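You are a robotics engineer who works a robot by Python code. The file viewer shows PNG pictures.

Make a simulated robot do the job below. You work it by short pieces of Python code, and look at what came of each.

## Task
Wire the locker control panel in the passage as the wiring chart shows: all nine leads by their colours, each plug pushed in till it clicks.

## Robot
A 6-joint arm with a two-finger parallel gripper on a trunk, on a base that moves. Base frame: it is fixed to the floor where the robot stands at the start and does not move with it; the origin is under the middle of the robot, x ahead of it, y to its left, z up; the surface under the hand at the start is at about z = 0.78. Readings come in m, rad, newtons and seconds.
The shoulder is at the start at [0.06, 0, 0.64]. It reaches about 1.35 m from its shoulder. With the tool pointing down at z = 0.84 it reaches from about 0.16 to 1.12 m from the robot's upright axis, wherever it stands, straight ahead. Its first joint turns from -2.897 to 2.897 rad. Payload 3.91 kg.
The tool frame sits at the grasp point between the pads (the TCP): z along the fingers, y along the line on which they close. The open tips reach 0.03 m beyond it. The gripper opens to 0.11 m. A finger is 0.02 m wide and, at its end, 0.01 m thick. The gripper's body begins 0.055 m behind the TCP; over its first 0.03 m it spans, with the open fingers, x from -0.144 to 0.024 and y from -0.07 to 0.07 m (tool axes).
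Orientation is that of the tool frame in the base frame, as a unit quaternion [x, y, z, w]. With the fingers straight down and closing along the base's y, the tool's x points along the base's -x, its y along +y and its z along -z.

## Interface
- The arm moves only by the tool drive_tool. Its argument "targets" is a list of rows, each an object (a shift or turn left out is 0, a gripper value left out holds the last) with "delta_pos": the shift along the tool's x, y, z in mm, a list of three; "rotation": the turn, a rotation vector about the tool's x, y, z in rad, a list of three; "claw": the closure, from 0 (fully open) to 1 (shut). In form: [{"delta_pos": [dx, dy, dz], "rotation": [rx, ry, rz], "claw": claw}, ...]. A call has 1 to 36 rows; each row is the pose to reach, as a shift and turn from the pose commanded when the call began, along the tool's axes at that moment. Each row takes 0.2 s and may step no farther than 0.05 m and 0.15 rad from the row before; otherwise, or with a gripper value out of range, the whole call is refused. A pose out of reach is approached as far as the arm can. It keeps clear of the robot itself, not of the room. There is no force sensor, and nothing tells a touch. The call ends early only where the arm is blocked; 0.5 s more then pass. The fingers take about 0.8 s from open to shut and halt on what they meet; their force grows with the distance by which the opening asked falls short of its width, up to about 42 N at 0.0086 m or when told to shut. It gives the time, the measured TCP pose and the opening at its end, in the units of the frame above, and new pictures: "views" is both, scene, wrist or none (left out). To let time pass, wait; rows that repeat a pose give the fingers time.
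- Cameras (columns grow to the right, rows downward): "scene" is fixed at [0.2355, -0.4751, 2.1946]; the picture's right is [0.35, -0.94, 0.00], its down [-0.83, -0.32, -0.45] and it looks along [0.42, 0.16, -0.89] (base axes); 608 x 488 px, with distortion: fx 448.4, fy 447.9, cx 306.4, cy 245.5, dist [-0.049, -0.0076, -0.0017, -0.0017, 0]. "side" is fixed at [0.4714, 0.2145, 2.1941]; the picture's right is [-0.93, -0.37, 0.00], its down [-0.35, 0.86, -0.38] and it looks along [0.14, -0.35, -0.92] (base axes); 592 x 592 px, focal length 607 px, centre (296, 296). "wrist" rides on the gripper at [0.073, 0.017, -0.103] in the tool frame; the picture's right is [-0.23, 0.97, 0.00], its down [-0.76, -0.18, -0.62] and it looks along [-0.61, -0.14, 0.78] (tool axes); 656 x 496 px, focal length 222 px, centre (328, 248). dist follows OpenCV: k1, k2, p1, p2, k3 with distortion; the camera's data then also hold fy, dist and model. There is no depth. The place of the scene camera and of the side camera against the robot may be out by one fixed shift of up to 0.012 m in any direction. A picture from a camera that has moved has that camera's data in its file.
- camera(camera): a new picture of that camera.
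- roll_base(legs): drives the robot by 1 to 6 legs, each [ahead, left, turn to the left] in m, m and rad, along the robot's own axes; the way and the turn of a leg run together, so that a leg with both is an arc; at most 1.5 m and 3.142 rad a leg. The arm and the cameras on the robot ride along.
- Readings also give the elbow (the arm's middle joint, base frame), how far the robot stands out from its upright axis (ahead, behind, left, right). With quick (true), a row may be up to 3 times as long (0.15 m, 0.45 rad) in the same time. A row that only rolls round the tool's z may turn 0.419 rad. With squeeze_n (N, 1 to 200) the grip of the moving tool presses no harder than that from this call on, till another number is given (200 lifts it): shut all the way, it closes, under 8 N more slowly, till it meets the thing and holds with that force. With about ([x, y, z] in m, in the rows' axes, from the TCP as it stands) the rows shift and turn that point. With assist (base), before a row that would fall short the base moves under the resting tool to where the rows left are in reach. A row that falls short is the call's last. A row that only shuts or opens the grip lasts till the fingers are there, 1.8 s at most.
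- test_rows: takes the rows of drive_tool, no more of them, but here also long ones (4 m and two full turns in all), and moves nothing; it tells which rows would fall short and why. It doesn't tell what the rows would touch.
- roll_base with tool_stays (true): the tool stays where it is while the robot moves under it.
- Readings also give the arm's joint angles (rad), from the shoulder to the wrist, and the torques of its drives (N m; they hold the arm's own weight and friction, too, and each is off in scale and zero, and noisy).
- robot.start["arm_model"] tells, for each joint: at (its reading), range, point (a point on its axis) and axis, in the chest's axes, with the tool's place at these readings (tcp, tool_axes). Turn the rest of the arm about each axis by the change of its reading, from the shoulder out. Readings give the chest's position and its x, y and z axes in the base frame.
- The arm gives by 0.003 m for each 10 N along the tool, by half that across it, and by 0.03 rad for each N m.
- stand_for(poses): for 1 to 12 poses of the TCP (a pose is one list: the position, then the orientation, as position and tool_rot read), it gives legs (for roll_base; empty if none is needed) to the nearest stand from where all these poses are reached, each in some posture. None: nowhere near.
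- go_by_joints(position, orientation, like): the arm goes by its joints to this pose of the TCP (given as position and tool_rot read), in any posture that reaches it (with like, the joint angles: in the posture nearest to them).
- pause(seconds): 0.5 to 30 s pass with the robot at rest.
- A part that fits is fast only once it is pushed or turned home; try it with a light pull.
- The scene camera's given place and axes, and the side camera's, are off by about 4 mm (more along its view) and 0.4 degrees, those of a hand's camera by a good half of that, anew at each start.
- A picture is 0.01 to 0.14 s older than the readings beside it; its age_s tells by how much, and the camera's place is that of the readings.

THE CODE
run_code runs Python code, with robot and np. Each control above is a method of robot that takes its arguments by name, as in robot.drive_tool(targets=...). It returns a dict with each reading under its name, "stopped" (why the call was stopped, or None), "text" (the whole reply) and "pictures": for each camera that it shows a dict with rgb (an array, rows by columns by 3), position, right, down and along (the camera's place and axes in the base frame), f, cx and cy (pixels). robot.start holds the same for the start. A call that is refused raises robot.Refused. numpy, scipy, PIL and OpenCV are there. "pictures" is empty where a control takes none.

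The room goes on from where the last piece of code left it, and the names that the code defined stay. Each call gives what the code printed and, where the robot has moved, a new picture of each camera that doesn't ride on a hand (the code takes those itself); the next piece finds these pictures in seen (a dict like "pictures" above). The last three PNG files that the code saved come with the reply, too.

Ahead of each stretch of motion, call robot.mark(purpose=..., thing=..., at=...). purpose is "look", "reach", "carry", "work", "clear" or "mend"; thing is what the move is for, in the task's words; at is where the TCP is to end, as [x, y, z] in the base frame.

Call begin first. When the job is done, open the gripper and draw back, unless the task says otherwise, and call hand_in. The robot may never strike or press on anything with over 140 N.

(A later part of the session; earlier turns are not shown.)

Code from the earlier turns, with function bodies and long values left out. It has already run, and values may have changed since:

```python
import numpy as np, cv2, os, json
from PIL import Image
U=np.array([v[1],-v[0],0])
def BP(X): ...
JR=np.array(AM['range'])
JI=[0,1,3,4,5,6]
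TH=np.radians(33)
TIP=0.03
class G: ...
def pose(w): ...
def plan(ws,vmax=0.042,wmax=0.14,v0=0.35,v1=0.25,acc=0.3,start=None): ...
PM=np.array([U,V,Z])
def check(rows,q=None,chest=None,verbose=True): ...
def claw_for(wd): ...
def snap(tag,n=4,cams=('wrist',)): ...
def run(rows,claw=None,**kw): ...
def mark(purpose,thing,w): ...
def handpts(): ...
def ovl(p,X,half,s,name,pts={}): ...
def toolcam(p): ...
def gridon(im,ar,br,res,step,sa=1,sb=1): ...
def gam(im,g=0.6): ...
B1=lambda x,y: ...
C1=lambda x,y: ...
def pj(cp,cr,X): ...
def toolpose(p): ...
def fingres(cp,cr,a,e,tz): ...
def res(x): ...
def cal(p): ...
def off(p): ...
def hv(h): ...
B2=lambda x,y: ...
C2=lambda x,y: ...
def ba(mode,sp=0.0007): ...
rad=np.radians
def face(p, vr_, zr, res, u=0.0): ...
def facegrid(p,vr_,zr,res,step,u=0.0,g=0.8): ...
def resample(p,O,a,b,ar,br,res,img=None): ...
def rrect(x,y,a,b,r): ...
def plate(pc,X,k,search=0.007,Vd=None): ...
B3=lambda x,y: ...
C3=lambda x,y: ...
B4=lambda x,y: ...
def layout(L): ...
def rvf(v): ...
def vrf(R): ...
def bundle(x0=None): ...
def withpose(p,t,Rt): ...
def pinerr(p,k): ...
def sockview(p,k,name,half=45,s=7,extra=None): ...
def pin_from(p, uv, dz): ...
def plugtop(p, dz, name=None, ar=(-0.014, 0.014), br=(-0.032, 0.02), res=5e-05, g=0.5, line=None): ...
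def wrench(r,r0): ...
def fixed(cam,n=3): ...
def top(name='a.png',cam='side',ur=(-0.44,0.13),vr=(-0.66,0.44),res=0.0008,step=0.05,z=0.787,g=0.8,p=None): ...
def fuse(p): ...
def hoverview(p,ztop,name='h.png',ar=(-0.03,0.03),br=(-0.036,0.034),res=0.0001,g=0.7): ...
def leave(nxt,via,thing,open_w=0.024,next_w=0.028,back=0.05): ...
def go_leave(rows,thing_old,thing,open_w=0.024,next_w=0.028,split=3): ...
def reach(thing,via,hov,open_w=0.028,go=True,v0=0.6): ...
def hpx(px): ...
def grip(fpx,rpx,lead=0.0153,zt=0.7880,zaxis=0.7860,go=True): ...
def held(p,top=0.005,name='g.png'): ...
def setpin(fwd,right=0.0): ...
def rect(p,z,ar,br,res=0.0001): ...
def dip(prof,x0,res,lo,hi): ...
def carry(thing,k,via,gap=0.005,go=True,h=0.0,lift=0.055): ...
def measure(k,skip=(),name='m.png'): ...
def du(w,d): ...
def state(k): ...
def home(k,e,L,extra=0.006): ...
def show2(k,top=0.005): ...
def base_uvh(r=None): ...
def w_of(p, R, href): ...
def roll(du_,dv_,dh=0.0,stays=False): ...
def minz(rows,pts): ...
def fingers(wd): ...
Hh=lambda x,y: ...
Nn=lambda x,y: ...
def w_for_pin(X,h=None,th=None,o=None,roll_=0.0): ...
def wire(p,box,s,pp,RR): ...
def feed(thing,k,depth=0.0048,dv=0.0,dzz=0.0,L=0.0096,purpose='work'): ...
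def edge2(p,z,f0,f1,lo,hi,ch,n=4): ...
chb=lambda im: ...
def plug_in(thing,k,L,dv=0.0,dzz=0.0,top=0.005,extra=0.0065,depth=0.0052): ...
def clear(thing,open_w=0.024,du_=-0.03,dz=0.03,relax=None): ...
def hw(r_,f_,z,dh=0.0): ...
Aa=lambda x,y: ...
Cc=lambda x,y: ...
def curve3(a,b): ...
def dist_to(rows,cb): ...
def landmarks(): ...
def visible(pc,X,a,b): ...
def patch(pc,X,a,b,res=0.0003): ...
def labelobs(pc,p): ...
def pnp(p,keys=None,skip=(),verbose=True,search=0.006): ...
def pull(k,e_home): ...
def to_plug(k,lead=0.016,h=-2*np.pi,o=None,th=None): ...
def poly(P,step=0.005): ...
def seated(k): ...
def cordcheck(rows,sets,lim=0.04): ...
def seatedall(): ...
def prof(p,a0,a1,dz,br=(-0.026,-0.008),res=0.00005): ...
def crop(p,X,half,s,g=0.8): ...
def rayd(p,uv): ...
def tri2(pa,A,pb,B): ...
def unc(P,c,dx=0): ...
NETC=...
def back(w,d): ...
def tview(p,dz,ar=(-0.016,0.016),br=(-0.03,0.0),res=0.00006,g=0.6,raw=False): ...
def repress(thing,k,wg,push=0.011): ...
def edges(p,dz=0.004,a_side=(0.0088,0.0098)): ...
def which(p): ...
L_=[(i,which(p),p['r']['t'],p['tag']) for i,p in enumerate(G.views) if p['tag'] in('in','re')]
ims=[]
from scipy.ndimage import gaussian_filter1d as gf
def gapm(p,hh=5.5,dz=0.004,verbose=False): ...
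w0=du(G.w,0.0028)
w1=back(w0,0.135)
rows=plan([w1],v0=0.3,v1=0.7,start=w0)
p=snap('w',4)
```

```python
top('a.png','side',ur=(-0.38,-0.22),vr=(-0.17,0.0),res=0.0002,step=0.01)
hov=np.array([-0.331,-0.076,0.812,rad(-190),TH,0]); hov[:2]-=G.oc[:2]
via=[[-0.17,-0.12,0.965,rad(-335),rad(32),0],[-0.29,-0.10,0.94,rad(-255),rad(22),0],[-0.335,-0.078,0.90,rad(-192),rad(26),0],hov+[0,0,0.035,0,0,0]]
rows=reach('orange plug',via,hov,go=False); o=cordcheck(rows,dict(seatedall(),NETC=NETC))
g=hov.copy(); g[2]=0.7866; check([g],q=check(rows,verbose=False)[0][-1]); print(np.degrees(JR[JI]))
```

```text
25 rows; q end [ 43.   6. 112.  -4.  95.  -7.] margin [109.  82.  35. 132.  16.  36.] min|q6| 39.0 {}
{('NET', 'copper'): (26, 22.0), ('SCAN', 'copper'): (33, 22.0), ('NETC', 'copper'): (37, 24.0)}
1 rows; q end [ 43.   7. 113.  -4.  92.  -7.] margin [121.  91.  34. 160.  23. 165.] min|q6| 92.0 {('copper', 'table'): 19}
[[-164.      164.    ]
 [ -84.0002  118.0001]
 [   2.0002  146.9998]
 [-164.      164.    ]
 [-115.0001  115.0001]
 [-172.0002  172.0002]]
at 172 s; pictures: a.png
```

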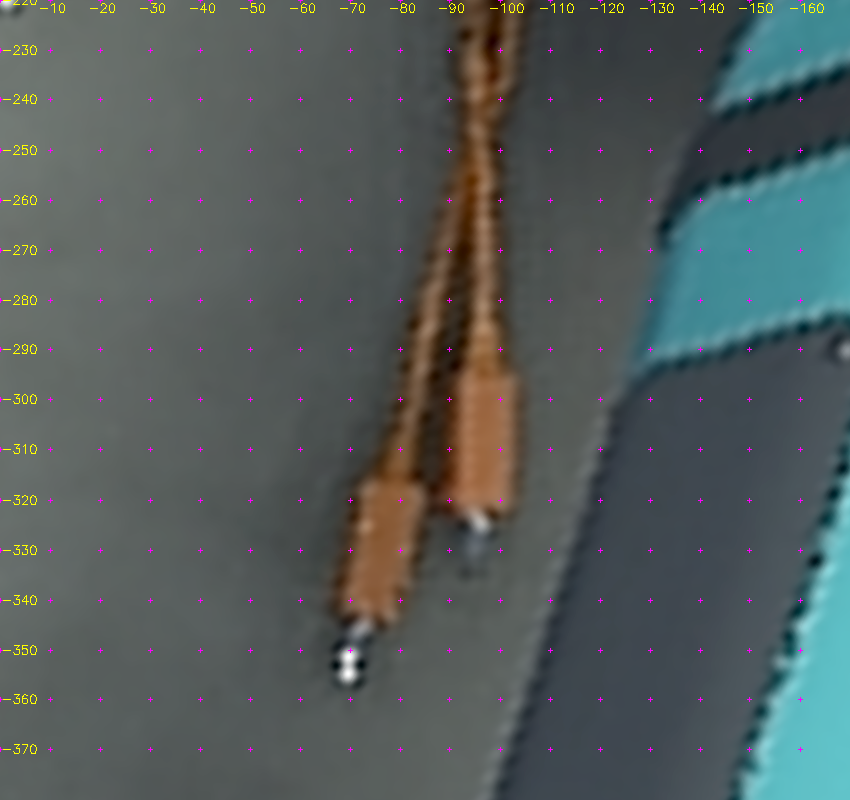

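```python
hov=np.array([-0.335,-0.0745,0.812,rad(-192),TH,0]); hov[:2]-=G.oc[:2]
via=[[-0.17,-0.12,0.965,rad(-335),rad(32),0],[-0.29,-0.10,0.94,rad(-255),rad(22),0],[-0.338,-0.076,0.90,rad(-194),rad(26),0],hov+[0,0,0.035,0,0,0]]
vh=reach('orange plug',via,hov,open_w=0.018)
im=hoverview(vh,0.791,name='h.png')
Image.fromarray(gam(vh['rgb'],0.7)).resize((1312,992),Image.LANCZOS).save('c.png')
```

```text
25 rows; q end [ 43.   6. 112.  -3.  95.  -6.] margin [109.  82.  35. 132.  16.  36.] min|q6| 39.0 {}
t 177.8 err mm [0.  3.  0.4] mrad [-0.  4.  1.] width 0.018 q [ 43.   6. 112.  -3.  95.  -6.]
at 178 s; pictures: scene, side, h.png, c.png
```

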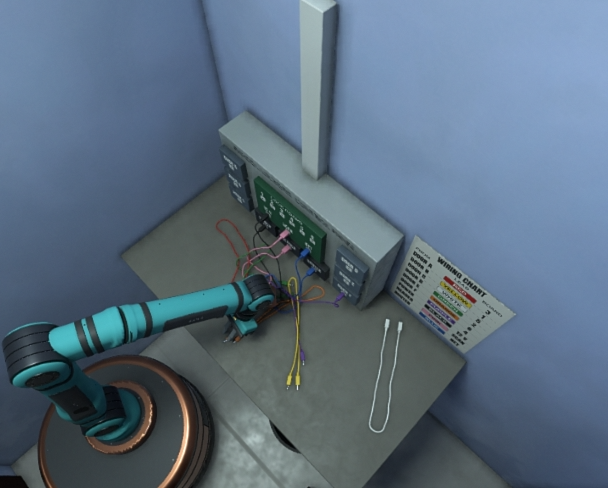

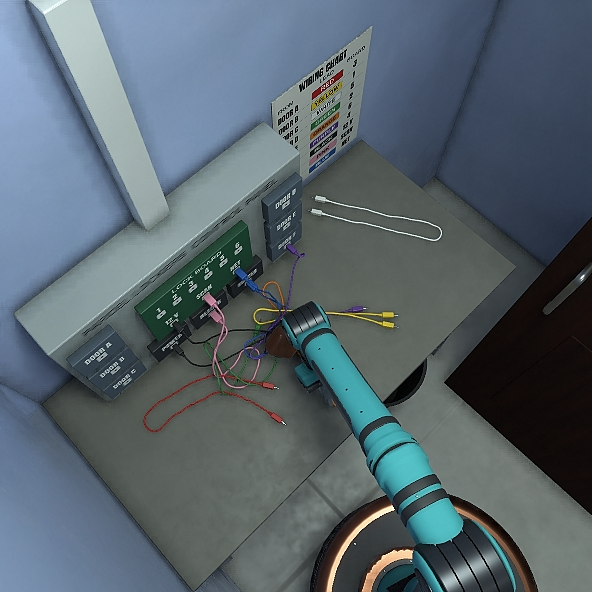

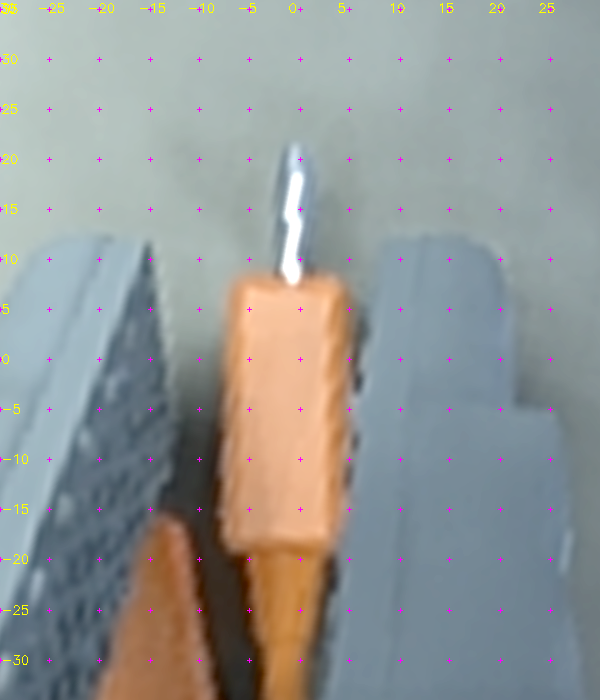

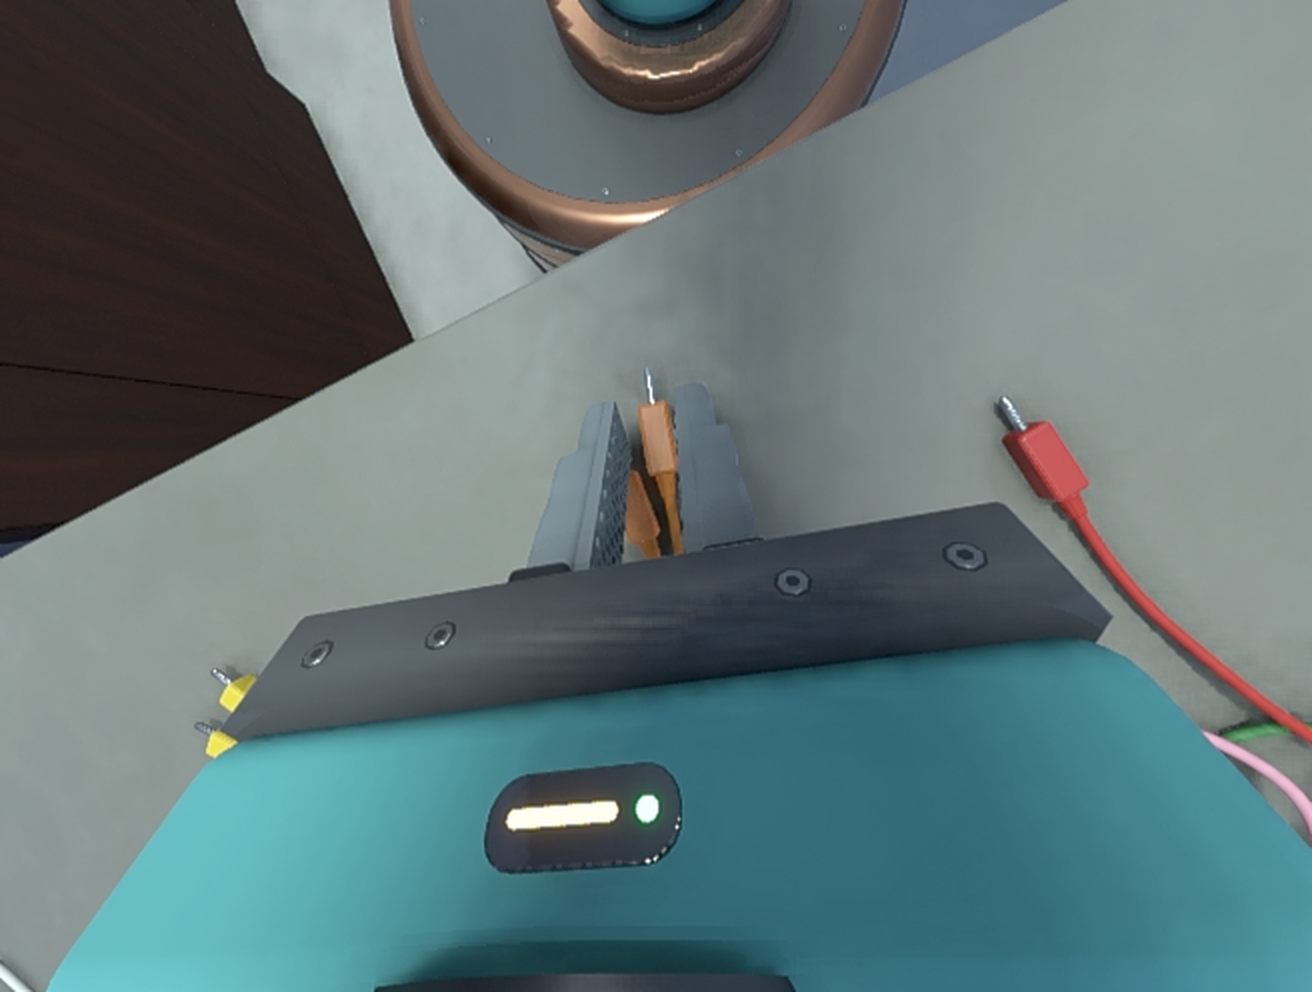

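```python
def grip(fpx,rpx,lead=0.0153,zt=0.7872,zaxis=0.7855,go=True,pre=None):
    Xf,Xr=BP(hpx(fpx)),BP(hpx(rpx)); d=Xf-Xr; h=np.arctan2(d[1],d[0]); h=G.w[3]+(h-G.w[3]+np.pi)%(2*np.pi)-np.pi
    t,Rt=G.vh['pose']; o=PM@(t-G.vh['cmd'][0]); o=np.r_[0.5*(o[:2]+G.oc[:2]),G.oc[2]] 
    g=Xf-lead*hv(h); g[2]=zt; wg=np.r_[g-o,h,TH,0]; print('plug',Xf,'heading',round(np.degrees(h),1),'len',round(np.linalg.norm(d)*1000,1))
    wl=wg.copy()
    if pre is not None: wl[:3]+=pre[1]/1000*hv(h)+pre[0]/1000*hv(h-np.pi/2)
    wm=wl.copy(); wm[2]=wg[2]+0.6*(G.w[2]-wg[2])
    rows=plan([wm,wl],vmax=0.016,wmax=0.08,v1=0.3)
    if pre is not None: rows=np.vstack([rows,[0.6*wl+0.4*wg],[wg]])
    qs,marg,cl=check(rows)
    if not go: return
    r=run(np.vstack([rows,[wg]]),claw=[G.claw]*len(rows)+[1.0])
    G.vg=p=snap('grip',6); t,Rt=fuse(p); G.dz=zaxis-BP(t+TIP*Rt[:,2])[2]; print('dz',round(G.dz*1000,2),'cam/read z',(off(p)[2]*1000).round(1),((p['r']['position'][2]-G.p[2])*1000).round(1))
    return p
p=grip((286,276),(279,548),pre=(0.8,7.0)); held(p,0.0055)
```

```text
plug [-0.3437 -0.0729  0.791 ] heading -193.5 len 27.2
6 rows; q end [ 43.   7. 113.  -3.  92.  -5.] margin [121.  90.  33. 161.  21. 167.] min|q6| 92.0 {('copper', 'table'): 19}
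t 180.1 err mm [-0.2  2.   1.9] mrad [-0. 12.  7.] width 0.0108 q [ 43.   7. 113.  -3.  93.  -5.]
dz -2.89 cam/read z 2.9 1.9
at 180 s; pictures: scene, side, g.png
```

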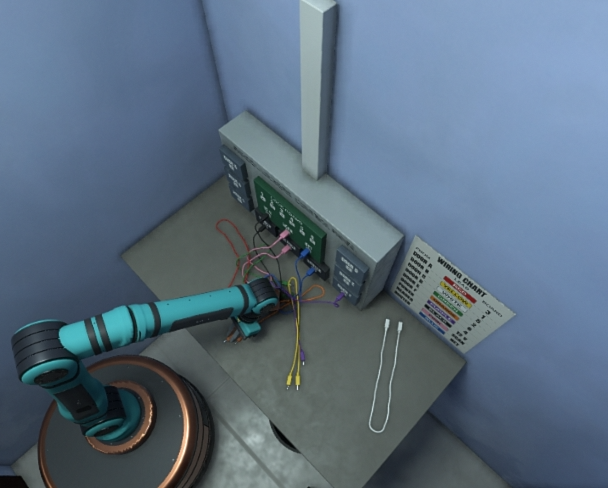

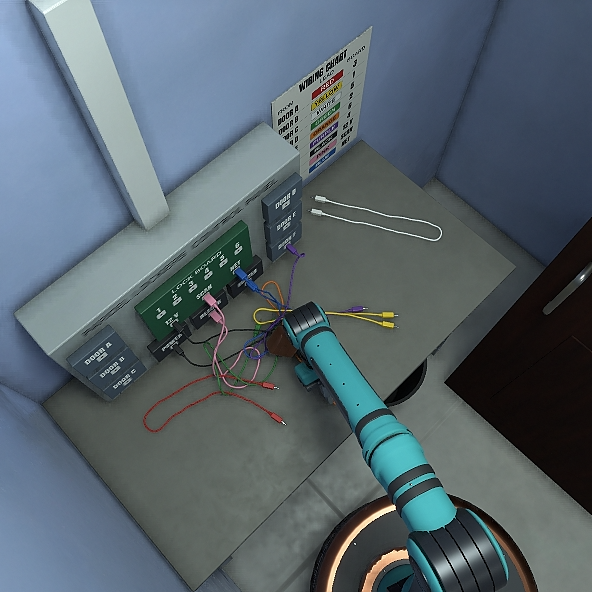

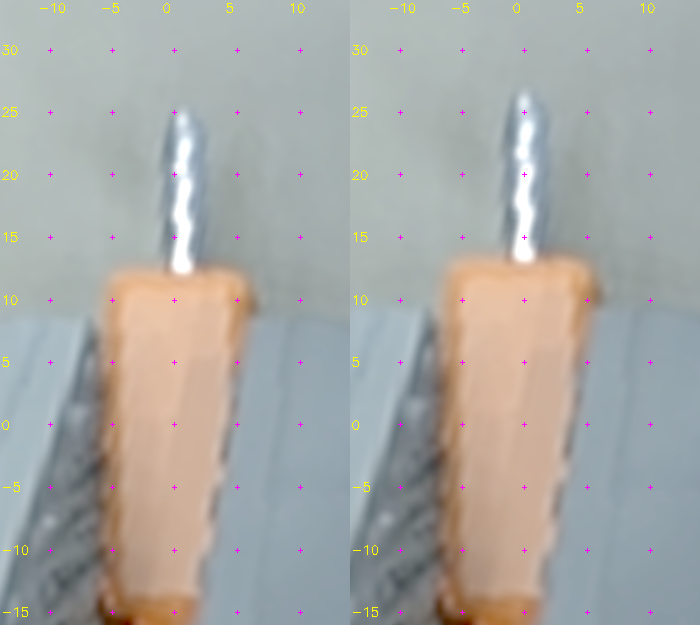

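```python
def carry(thing,k,via,gap=0.007,go=True,h=0.0,lift=0.06,th=None,o=None):
    ws_=w_for_pin(G.S[k]-gap*U,th=th,o=o); ws_[3]+=h; w1=ws_.copy(); w1[0]-=0.045; w1[2]+=0.003
    w0=G.w.copy(); w0[2]+=lift
    rows=plan([w0]+list(via)+[w1,ws_],v1=0.12,acc=0.28); qs,marg,cl=check(rows); cordcheck(rows,seatedall(),0.03)
    if not go: return rows
    assert marg.min()>0.01 and min(cl.values())>0.003
    mark('carry',thing,ws_); run(rows); return measure(k)
setpin(26.9,0.1); oI=np.array([0.001,0.0012,0.0])
via=[[-0.315,-0.10,0.90,rad(-212),rad(25),0],[-0.25,-0.185,0.935,rad(-280),rad(26),0],[-0.14,-0.24,0.965,rad(-340),rad(33),0]]
p=carry('orange plug','E',via,h=-2*np.pi,th=TH+0.022,o=oI,lift=0.07)
top('a.png','side')
```

```text
26 rows; q end [ 53.  12.  88.  20.  51. 143.] margin [102.  88.  35. 133.  16.  29.] min|q6| 51.0 {('copper', 'table'): 33, ('cam', 'panel'): 32}
{('NET', 'copper'): (17, 1.5)}
t 185.9 err mm [ 1.4  4.2 -0.4] mrad [1. 9. 2.] width 0.0108 q [ 53.  12.  87.  20.  52. 144.]
pnp ['E'] ['NETt'] max res 0.1 sd [0.16 0.12 0.43] true-cmd [2.6 2.4 0.5] [1.3 8.4 1.4]
pin - socket (u,v,z) mm [-5.59  1.29  0.18] tool turn mrad [  1.4 -13.6   1.4]
face at 32.49
at 186 s; pictures: scene, side, m.png, a.png
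```

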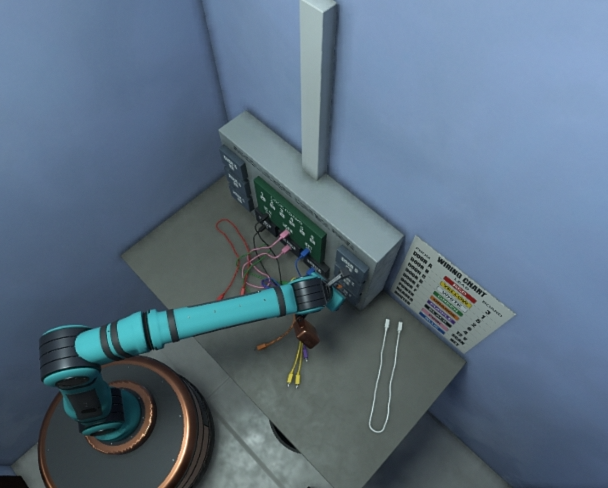

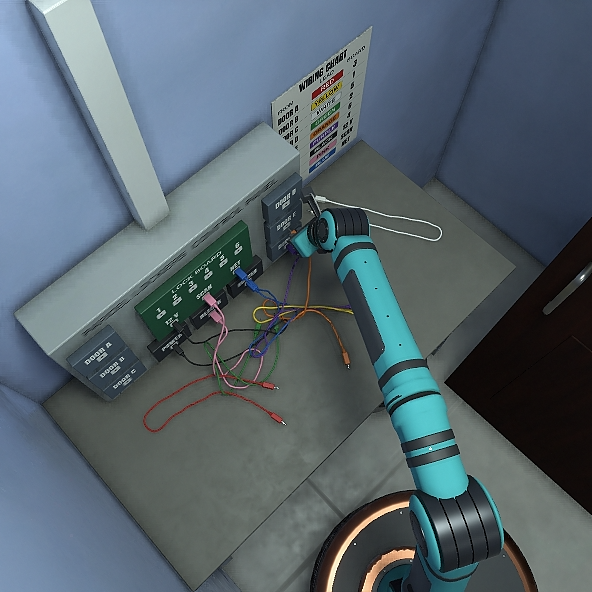

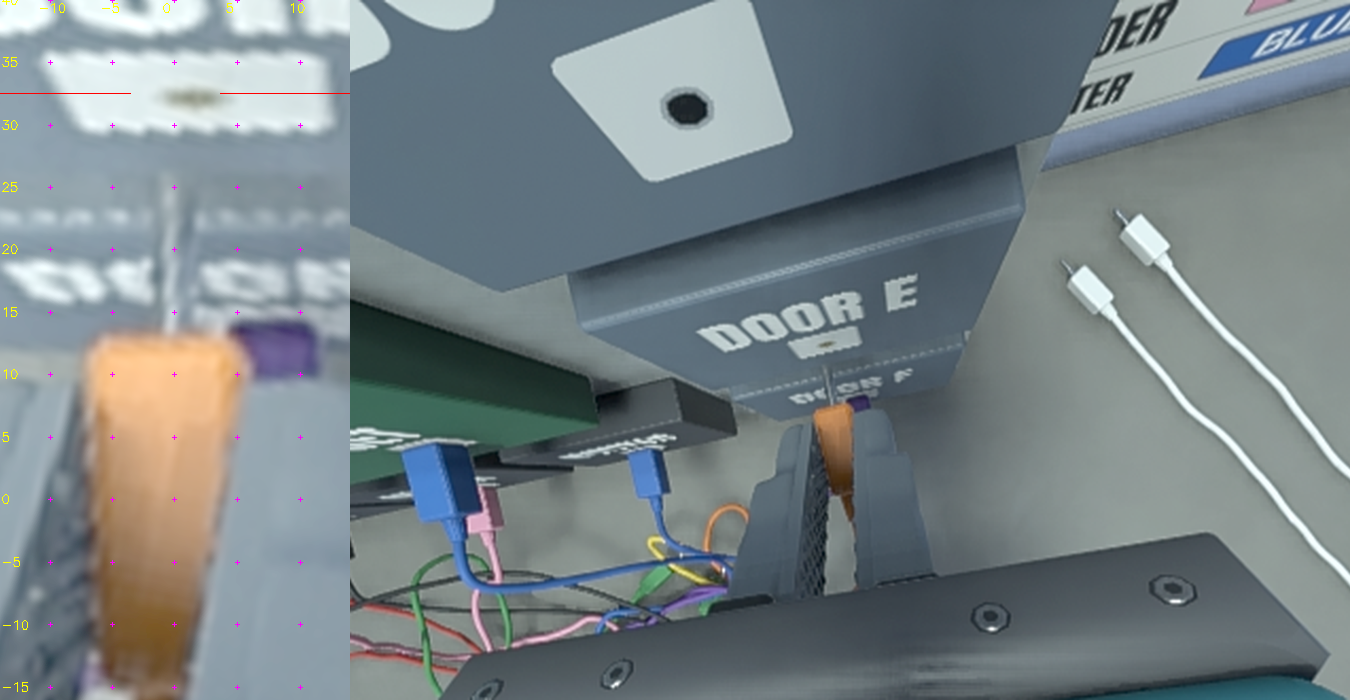

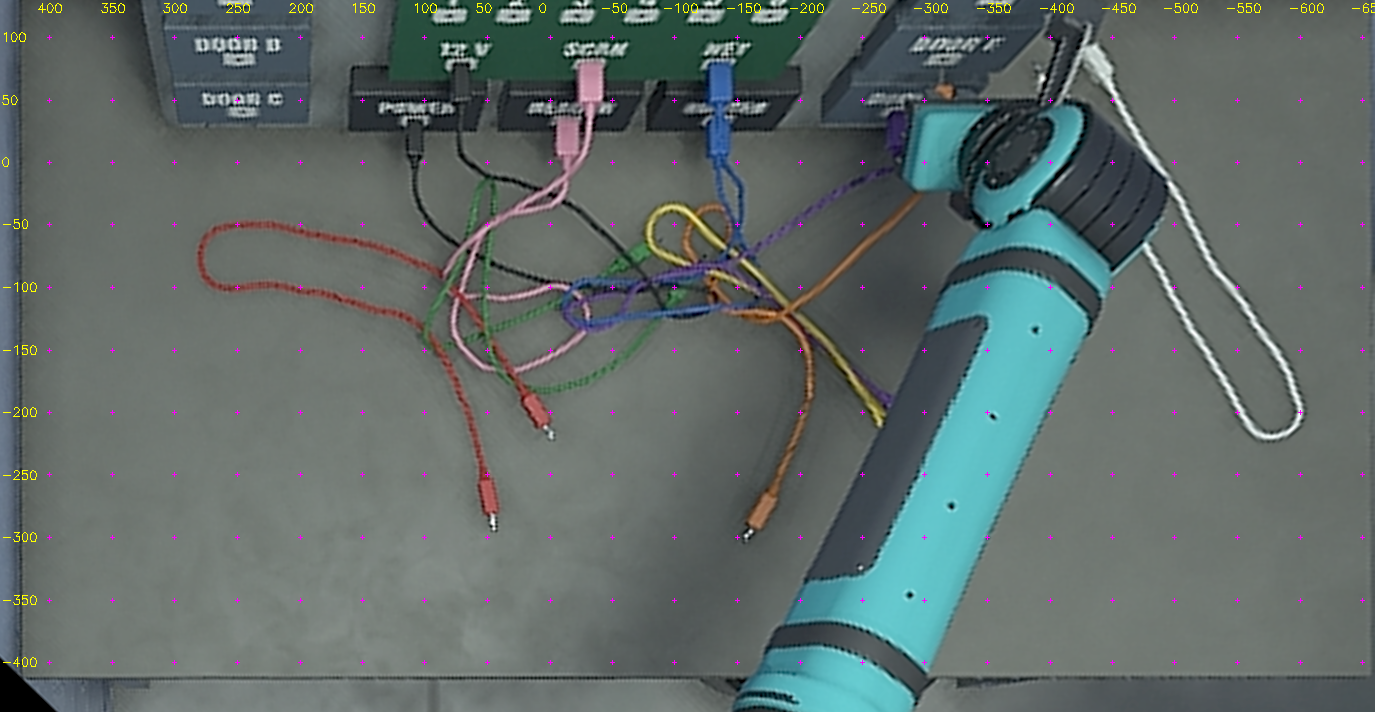

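```python
e=feed('orange plug into DOOR E','E',depth=0.0052,L=0.0138,dv=-0.0002)
Image.fromarray(plugtop(G.vs,G.dz,br=(-0.04,0.016),res=0.00008,line='E')).save('m.png')
def platec(p,guess,side=(0.0075,0.0095)):
    # forward place (mm) of the plate's middle in the plane of the plug's axis
    res=0.00005; br=(-(guess+6)/1000,-(guess-6)/1000); x=-(br[0]+(np.arange(240)+.5)*res)*1000
    pc=dict(p); pc['w']=np.r_[p['w'][:4],TH,0]; s=tview(pc,G.dz,ar=side,br=br,res=res,raw=True).mean(1)[::-1].min(1); x=x[::-1]
    g=np.gradient(gf(s,2)); hh=9.7*(guess+11.2)/153
    m1=np.abs(x-(guess-hh))<0.9; m2=np.abs(x-(guess+hh))<0.9
    def cen(m,g): 
        w=np.maximum(g[m]-0.4*g[m].max(),0); return (x[m]*w).sum()/w.sum()
    lo,hi=cen(m1,g),cen(m2,-g); return round((lo+hi)/2,2),round(hi-lo,2)
print(platec(G.vs,26.9-e[0]*1000))
```

```text
t 187.1 err mm [-1.8  2.9  0.7] mrad [ 3. 11.  1.] width 0.0108 q [ 53.  13.  86.  19.  52. 144.]
pin - socket (u,v,z) mm [ 1.7  -0.64 -0.11] tool turn mrad [ 3.1 -8.2  2.4]
   force [-5.5  1.1  1. ] ['D']
face at 25.2
(np.float64(25.22), np.float64(4.9))
at 187 s; pictures: scene, side, m.png
```

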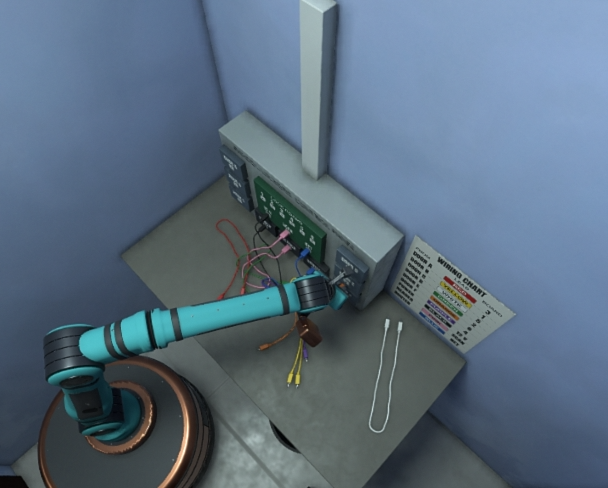

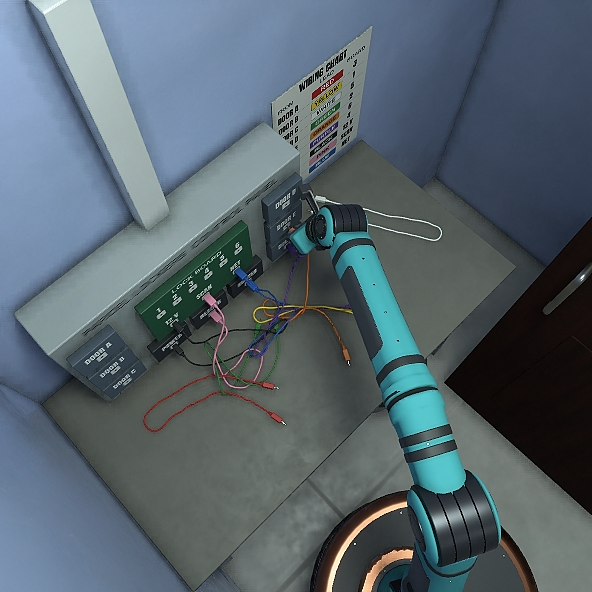

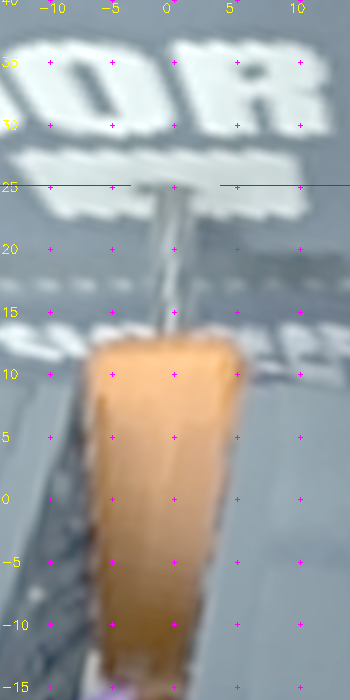

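```python
wb=G.wmouth.copy(); wb[1]+=0.0003; prof_=[]
def step(d,k,tip):
    r=run([du(wb,d/1000)]); e=state(k); c=platec(G.vs,tip-e[0]*1000); prof_.append((d,round(tip-c[0],2),round(e[0]*1000,2),G.F)); print('   cmd',d,'depth by plate',round(tip-c[0],2),c[1]); return tip-c[0]
d=step(9.0,'E',26.9)
if d>3.5:
    for c in (12,14.5,16.5): d=step(c,'E',26.9)
Image.fromarray(plugtop(G.vs,G.dz,br=(-0.04,0.016),res=0.00008,line='E')).save('m.png')
```

```text
t 188.6 err mm [0.4 3.3 0.1] mrad [-0.  6. -1.] width 0.0108 q [ 52.  13.  86.  19.  52. 144.]
pin - socket (u,v,z) mm [ 7.18 -0.21  0.54] tool turn mrad [  1.7 -12.7   0.1]
   force [-1.9  0.8  4. ] ['D']
   cmd 9.0 depth by plate 7.31 4.32
t 189.1 err mm [-0.8  2.9  2. ] mrad [3. 9. 1.] width 0.0108 q [ 52.  13.  85.  19.  52. 144.]
pin - socket (u,v,z) mm [ 8.81 -0.27  1.03] tool turn mrad [ 4.1 -8.7  1.4]
   force [-7.8  1.5  2.5] ['D']
   cmd 12 depth by plate 9.11 4.19
t 189.8 err mm [-2.8  2.5  1.6] mrad [ 2. 14.  3.] width 0.0108 q [ 52.  13.  85.  19.  52. 144.]
pin - socket (u,v,z) mm [ 9.48 -0.54  1.64] tool turn mrad [ 2.6 -7.6  1.9]
   force [-10.3   1.4   3.4] ['D']
   cmd 14.5 depth by plate 10.01 3.93
t 190.5 err mm [-1.7  2.2  2.2] mrad [3. 9. 3.] width 0.0108 q [ 52.  14.  85.  19.  52. 145.]
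pin - socket (u,v,z) mm [12.49 -0.38  1.91] tool turn mrad [ 4.7 -8.1  2.9]
   force [-8.3  0.5  3.6] ['D']
   cmd 16.5 depth by plate 13.11 3.37
face at 14.41
at 191 s; pictures: scene, side, m.png
```

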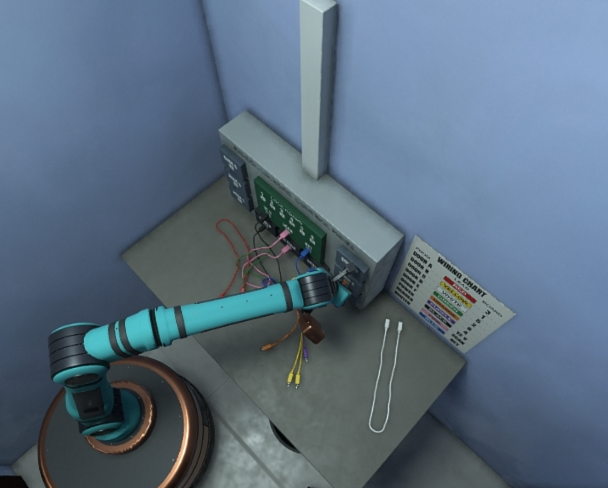

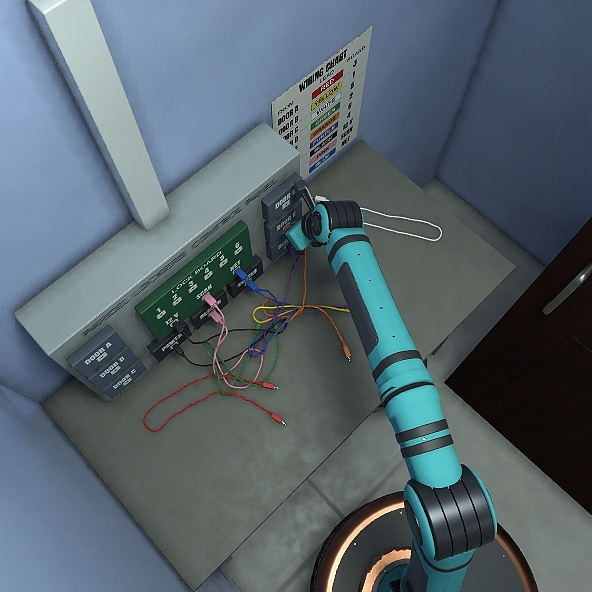

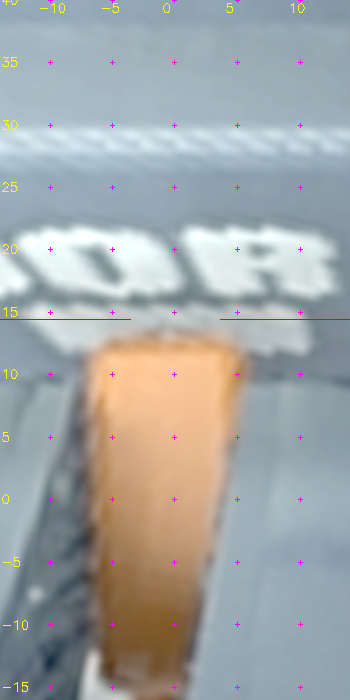

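```python
for c in (18.5,21,24,28.5): d=step(c,'E',26.9)
G.vhome=G.vs
ins=[p for p in G.views if p['tag']=='in'][-5:]
Image.fromarray(np.hstack([plugtop(p,G.dz+0.0055,ar=(-0.012,0.012),br=(-0.021,-0.006),res=0.000075,g=1.0,line='E') for p in ins])).save('m.png')
```

```text
t 191.1 err mm [-3.   2.2  1.7] mrad [ 6. 10.  4.] width 0.0108 q [ 52.  14.  85.  19.  52. 145.]
pin - socket (u,v,z) mm [13.9  -0.3   1.29] tool turn mrad [ 4.1 -7.5  3.1]
   force [-9.3  0.5  3.2] ['D']
   cmd 18.5 depth by plate 14.41 3.32
t 191.7 err mm [-5.3  2.1  1.9] mrad [ 5. 18.  4.] width 0.0108 q [ 52.  14.  84.  19.  53. 145.]
pin - socket (u,v,z) mm [13.9  -0.12  1.5 ] tool turn mrad [ 8.4 -0.9  2.7]
   force [-16.6   1.9   3.1] ['D']
   cmd 21 depth by plate 14.43 3.28
t 192.5 err mm [-8.   4.4  2.4] mrad [ 5. 29.  3.] width 0.0108 q [ 52.  14.  84.  18.  54. 145.]
pin - socket (u,v,z) mm [13.86 -0.48  1.3 ] tool turn mrad [ 3.9 10.7  2.8]
   force [-31.8   3.7   1.1] ['D']
   cmd 24 depth by plate 14.47 3.13
t 193.0 err mm [-12.1   4.3   2.9] mrad [ 8. 41.  6.] width 0.0108 q [ 52.  15.  83.  18.  54. 146.]
pin - socket (u,v,z) mm [13.93 -0.22  1.18] tool turn mrad [ 8.1 23.4  4.1]
   force [-44.6   4.2  -2.4] ['D']
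   cmd 28.5 depth by plate 14.56 2.96
face at 14.45
face at 13.04
face at 13.01
face at 12.98
face at 12.84
at 193 s; pictures: scene, side, m.png
```

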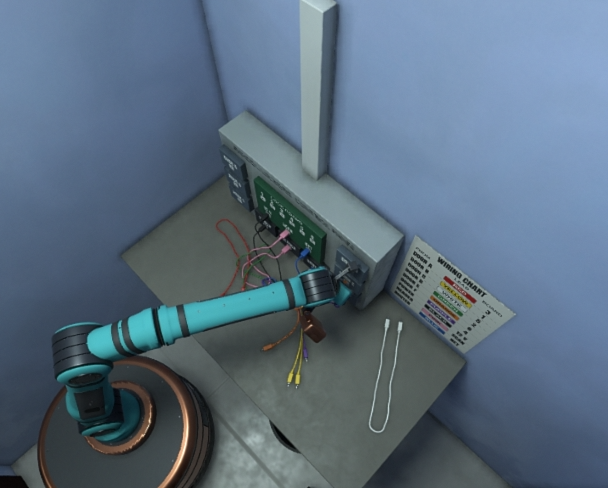

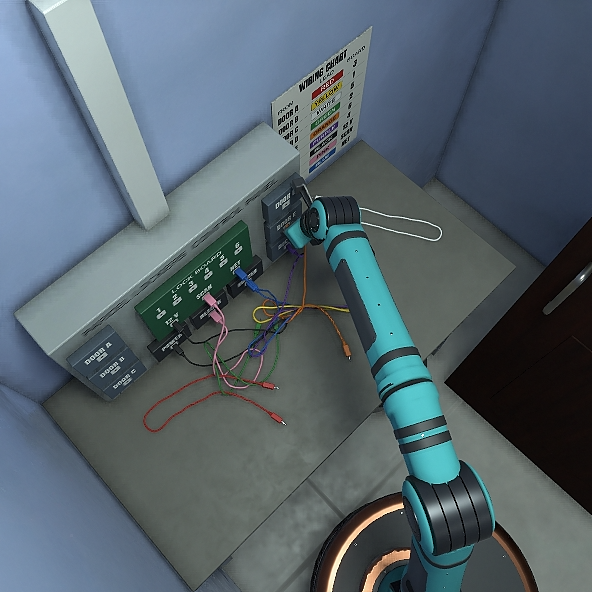

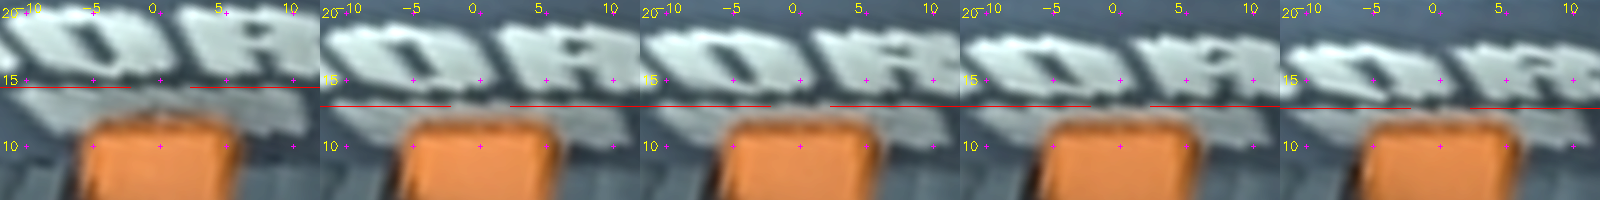

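```python
r=run([du(wb,0.020),du(wb,0.0130)]); e=state('E'); print(26.9-platec(G.vs,26.9-e[0]*1000)[0])
if e[0]>0.0134:
    G.done.add('E'); r=clear('orange plug in DOOR E',open_w=0.026,du_=-0.04,dz=0.035)
top('a.png','side',ur=(-0.36,0.05),vr=(-0.40,0.10),res=0.0004,step=0.02); top('b.png','scene',ur=(-0.36,0.05),vr=(-0.40,0.10),res=0.0004,step=0.02)
```

```text
t 193.9 err mm [2.3 2.4 1.8] mrad [3. 7. 3.] width 0.0108 q [ 52.  14.  85.  19.  52. 144.]
pin - socket (u,v,z) mm [14.08 -0.06  1.39] tool turn mrad [  5.3 -11.1   5.1]
   force [-0.4  1.6  1.2] ['D']
14.439999999999998
t 195.8 err mm [1.2 3.  1. ] mrad [5. 8. 3.] width 0.0256 q [ 54.  10.  86.  20.  55. 144.]
at 196 s; pictures: scene, side, a.png, b.png
```

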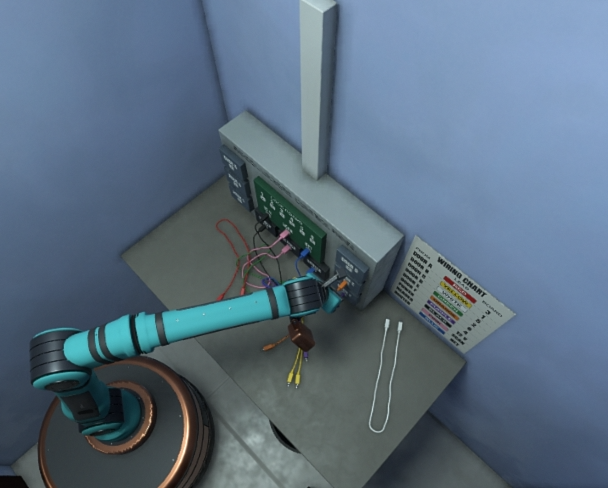

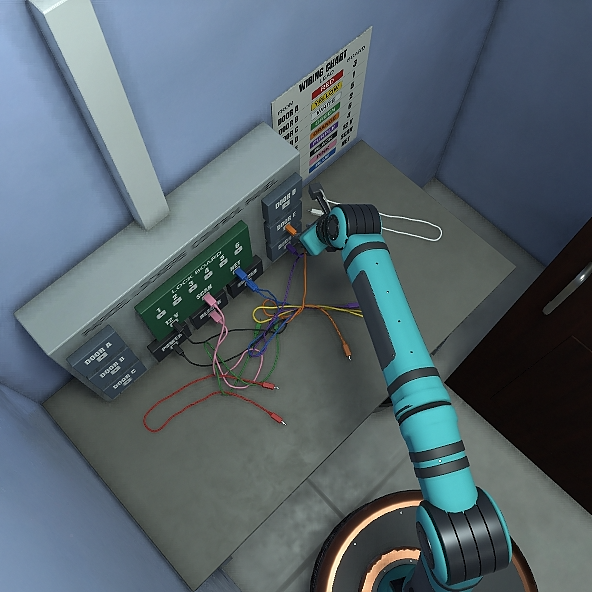

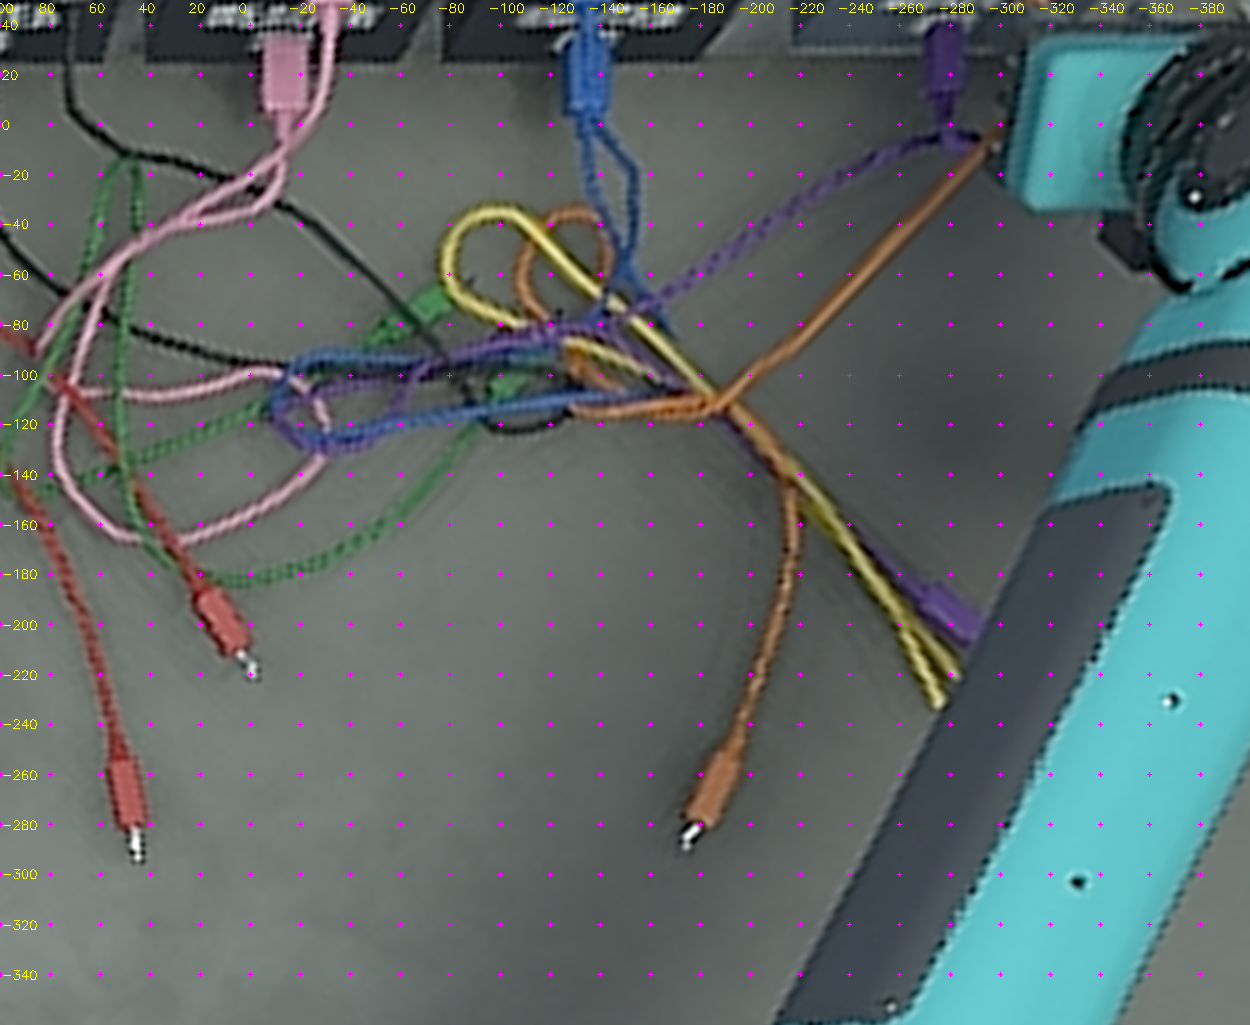

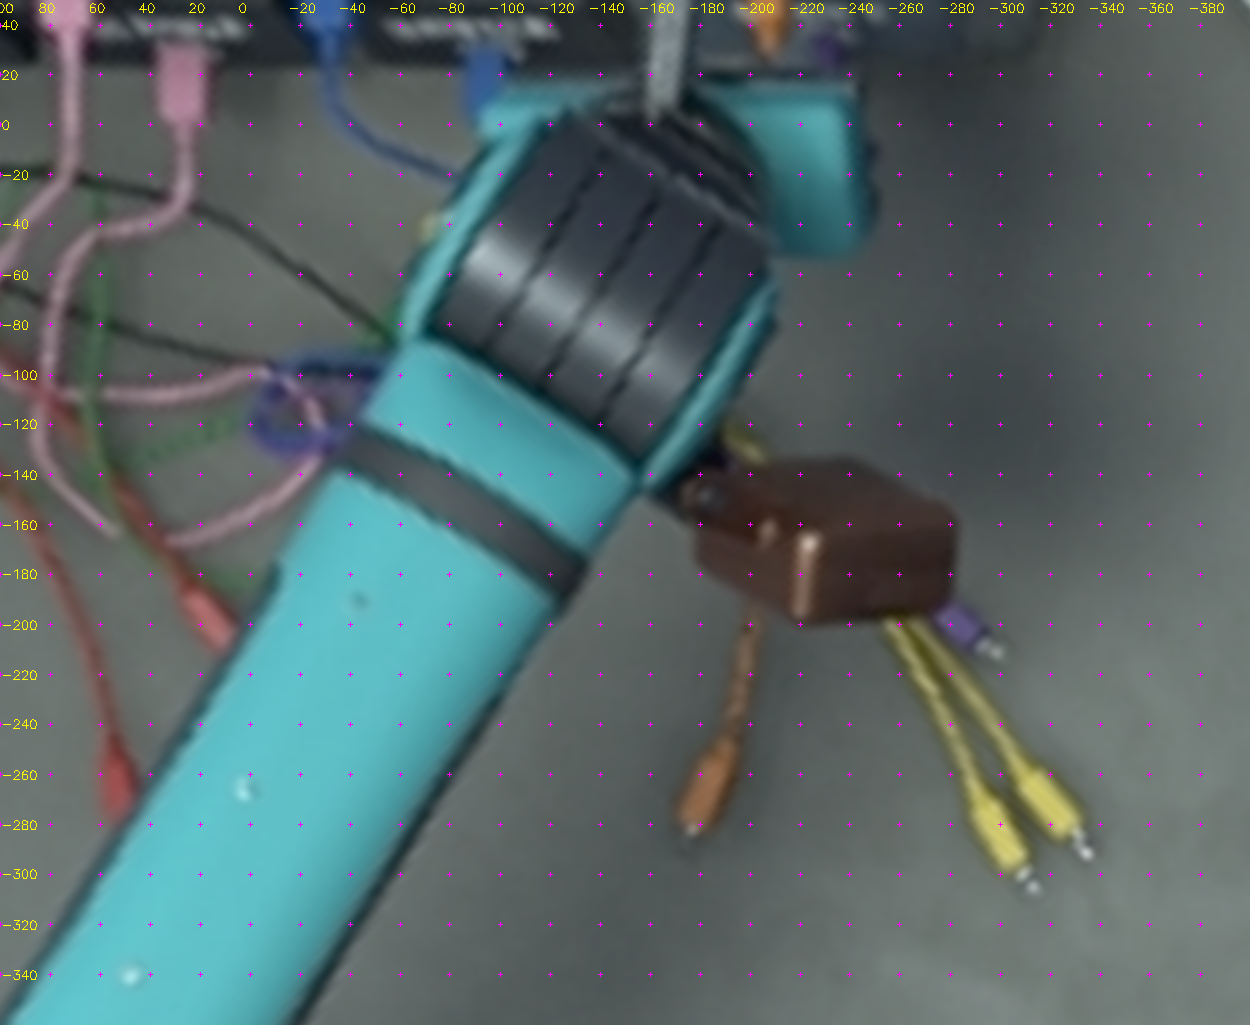

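```python
hov=np.array([-0.2655,-0.186,0.812,rad(-203),TH,0]); hov[:2]-=G.oc[:2]
via=[[-0.17,-0.245,1.0,rad(-335),rad(30),0],[-0.30,-0.20,0.93,rad(-262),rad(25),0],[-0.325,-0.163,0.845,rad(-207),rad(30),0],hov+np.r_[0.025*hv(hov[3])[:2],0.006,0,0,0]]
OE=poly([[-0.035,-0.2485,0.967],[-0.05,-0.245,0.93],[-0.064,-0.23,0.877],[-0.1,-0.2,0.83]])
rows=reach('orange plug',via,hov,go=False); o=cordcheck(rows,dict(OE=OE,Fp=seated('F')[:9],R=seated('ROUTER')[:9],NETC=NETC))
g=hov.copy(); g[2]=0.7866; o=cordcheck([g,g],dict(OE=OE,Fp=seated('F')[:9],R=seated('ROUTER')[:9],NETC=NETC))
```

```text
23 rows; q end [52. 16. 99. -2. 98. -4.] margin [100.  89.  43. 135.  17.  35.] min|q6| 57.0 {}
{('OE', 'copper'): (0, 20.5), ('Fp', 'copper'): (30, 22.0), ('NETC', 'copper'): (38, 21.5)}
{('OE', 'copper'): (0, 0.0), ('Fp', 'copper'): (36, 0.0)}
at 196 s; pictures: none, as the robot has not moved
```

```python
vh=reach('orange plug',via,hov,open_w=0.028)
im=hoverview(vh,0.791,name='h.png')
top('a.png','side',ur=(-0.36,0.05),vr=(-0.40,0.10),res=0.0005,step=0.02)
```

```text
23 rows; q end [52. 16. 99. -2. 98. -4.] margin [100.  89.  43. 135.  17.  35.] min|q6| 57.0 {}
t 201.0 err mm [ 0.3 -0.7  4.3] mrad [2. 1. 3.] width 0.0275 q [52. 15. 99. -2. 98. -4.]
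at 201 s; pictures: scene, side, h.png, a.png
```

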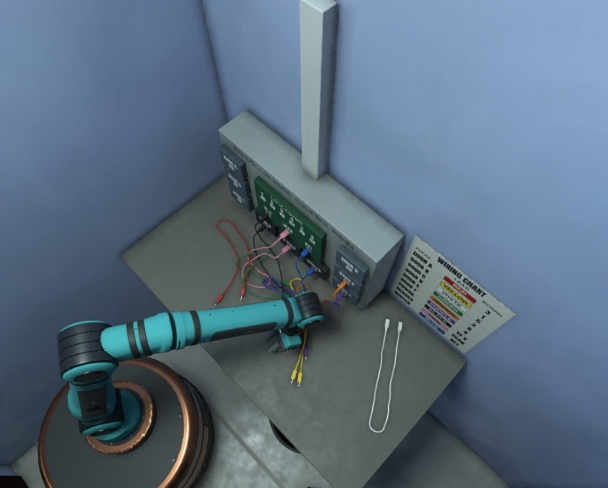

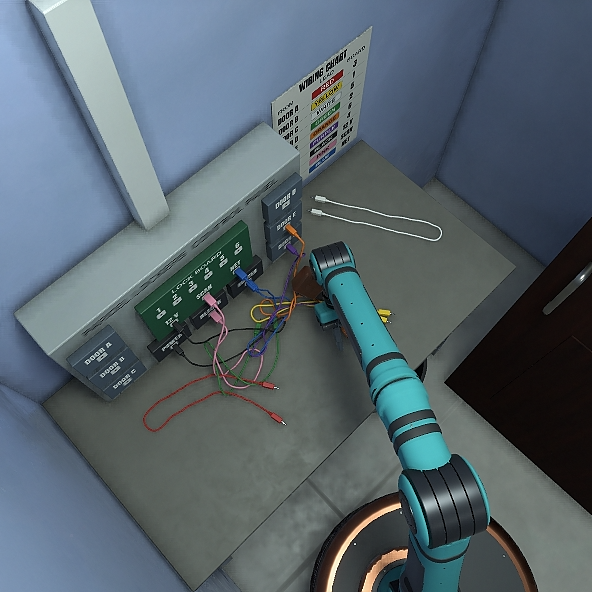

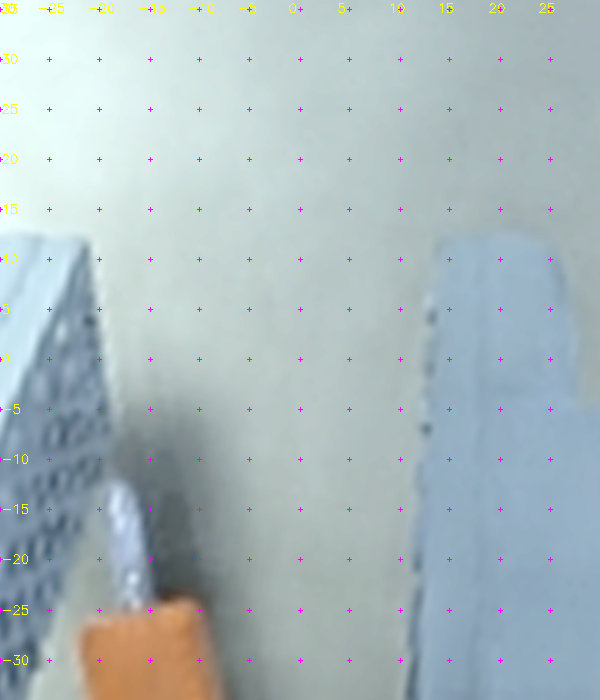

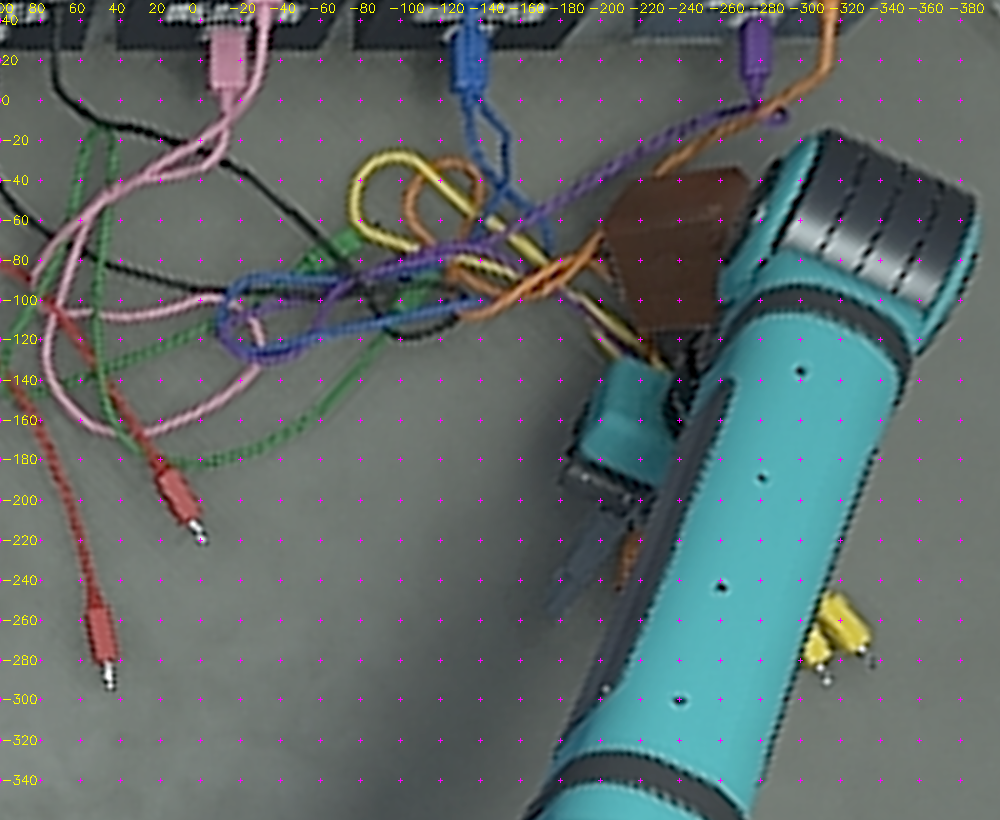

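```python
Xf=BP(hpx((140,612))); hp=G.w[3]+rad(10); print(Xf,np.degrees(hp))
g=Xf-0.0135*hv(hp); hov=np.r_[g[0]-G.oc[0],g[1]-G.oc[1],0.812,rad(-205),rad(8),0]
via=[np.r_[0.65*G.w[:2]+0.35*hov[:2],0.818,rad(-207),rad(19),0]]
rows=plan(via+[hov],v0=0.5); check(rows); o=cordcheck(rows,dict(Ep=seated('E')[:9],Fp=seated('F')[:9],R=seated('ROUTER')[:9],NETC=NETC),0.06)
```

```text
[-0.2484 -0.2122  0.791 ] -193.0
6 rows; q end [ 54.  10. 103.  -1.  75.  -4.] margin [110.  94.  44. 162.  20. 168.] min|q6| 75.0 {}
{('Ep', 'copper'): (36, 5.0), ('Fp', 'copper'): (34, 0.0), ('NETC', 'copper'): (42, 0.0)}
at 201 s; pictures: none, as the robot has not moved
```

```python
gg=hov.copy(); gg[2]=0.784; mark('mend','orange plug',gg); r=run(rows); vh=G.vh=snap('hover',6)
im=hoverview(vh,0.791,name='h.png')
top('a.png','side',ur=(-0.36,0.05),vr=(-0.40,0.10),res=0.0005,step=0.02)
```

```text
t 203.0 err mm [0.4 3.5 1.3] mrad [ 0. 13.  4.] width 0.0275 q [ 53.   9. 103.  -1.  76.  -3.]
at 203 s; pictures: scene, side, h.png, a.png
```

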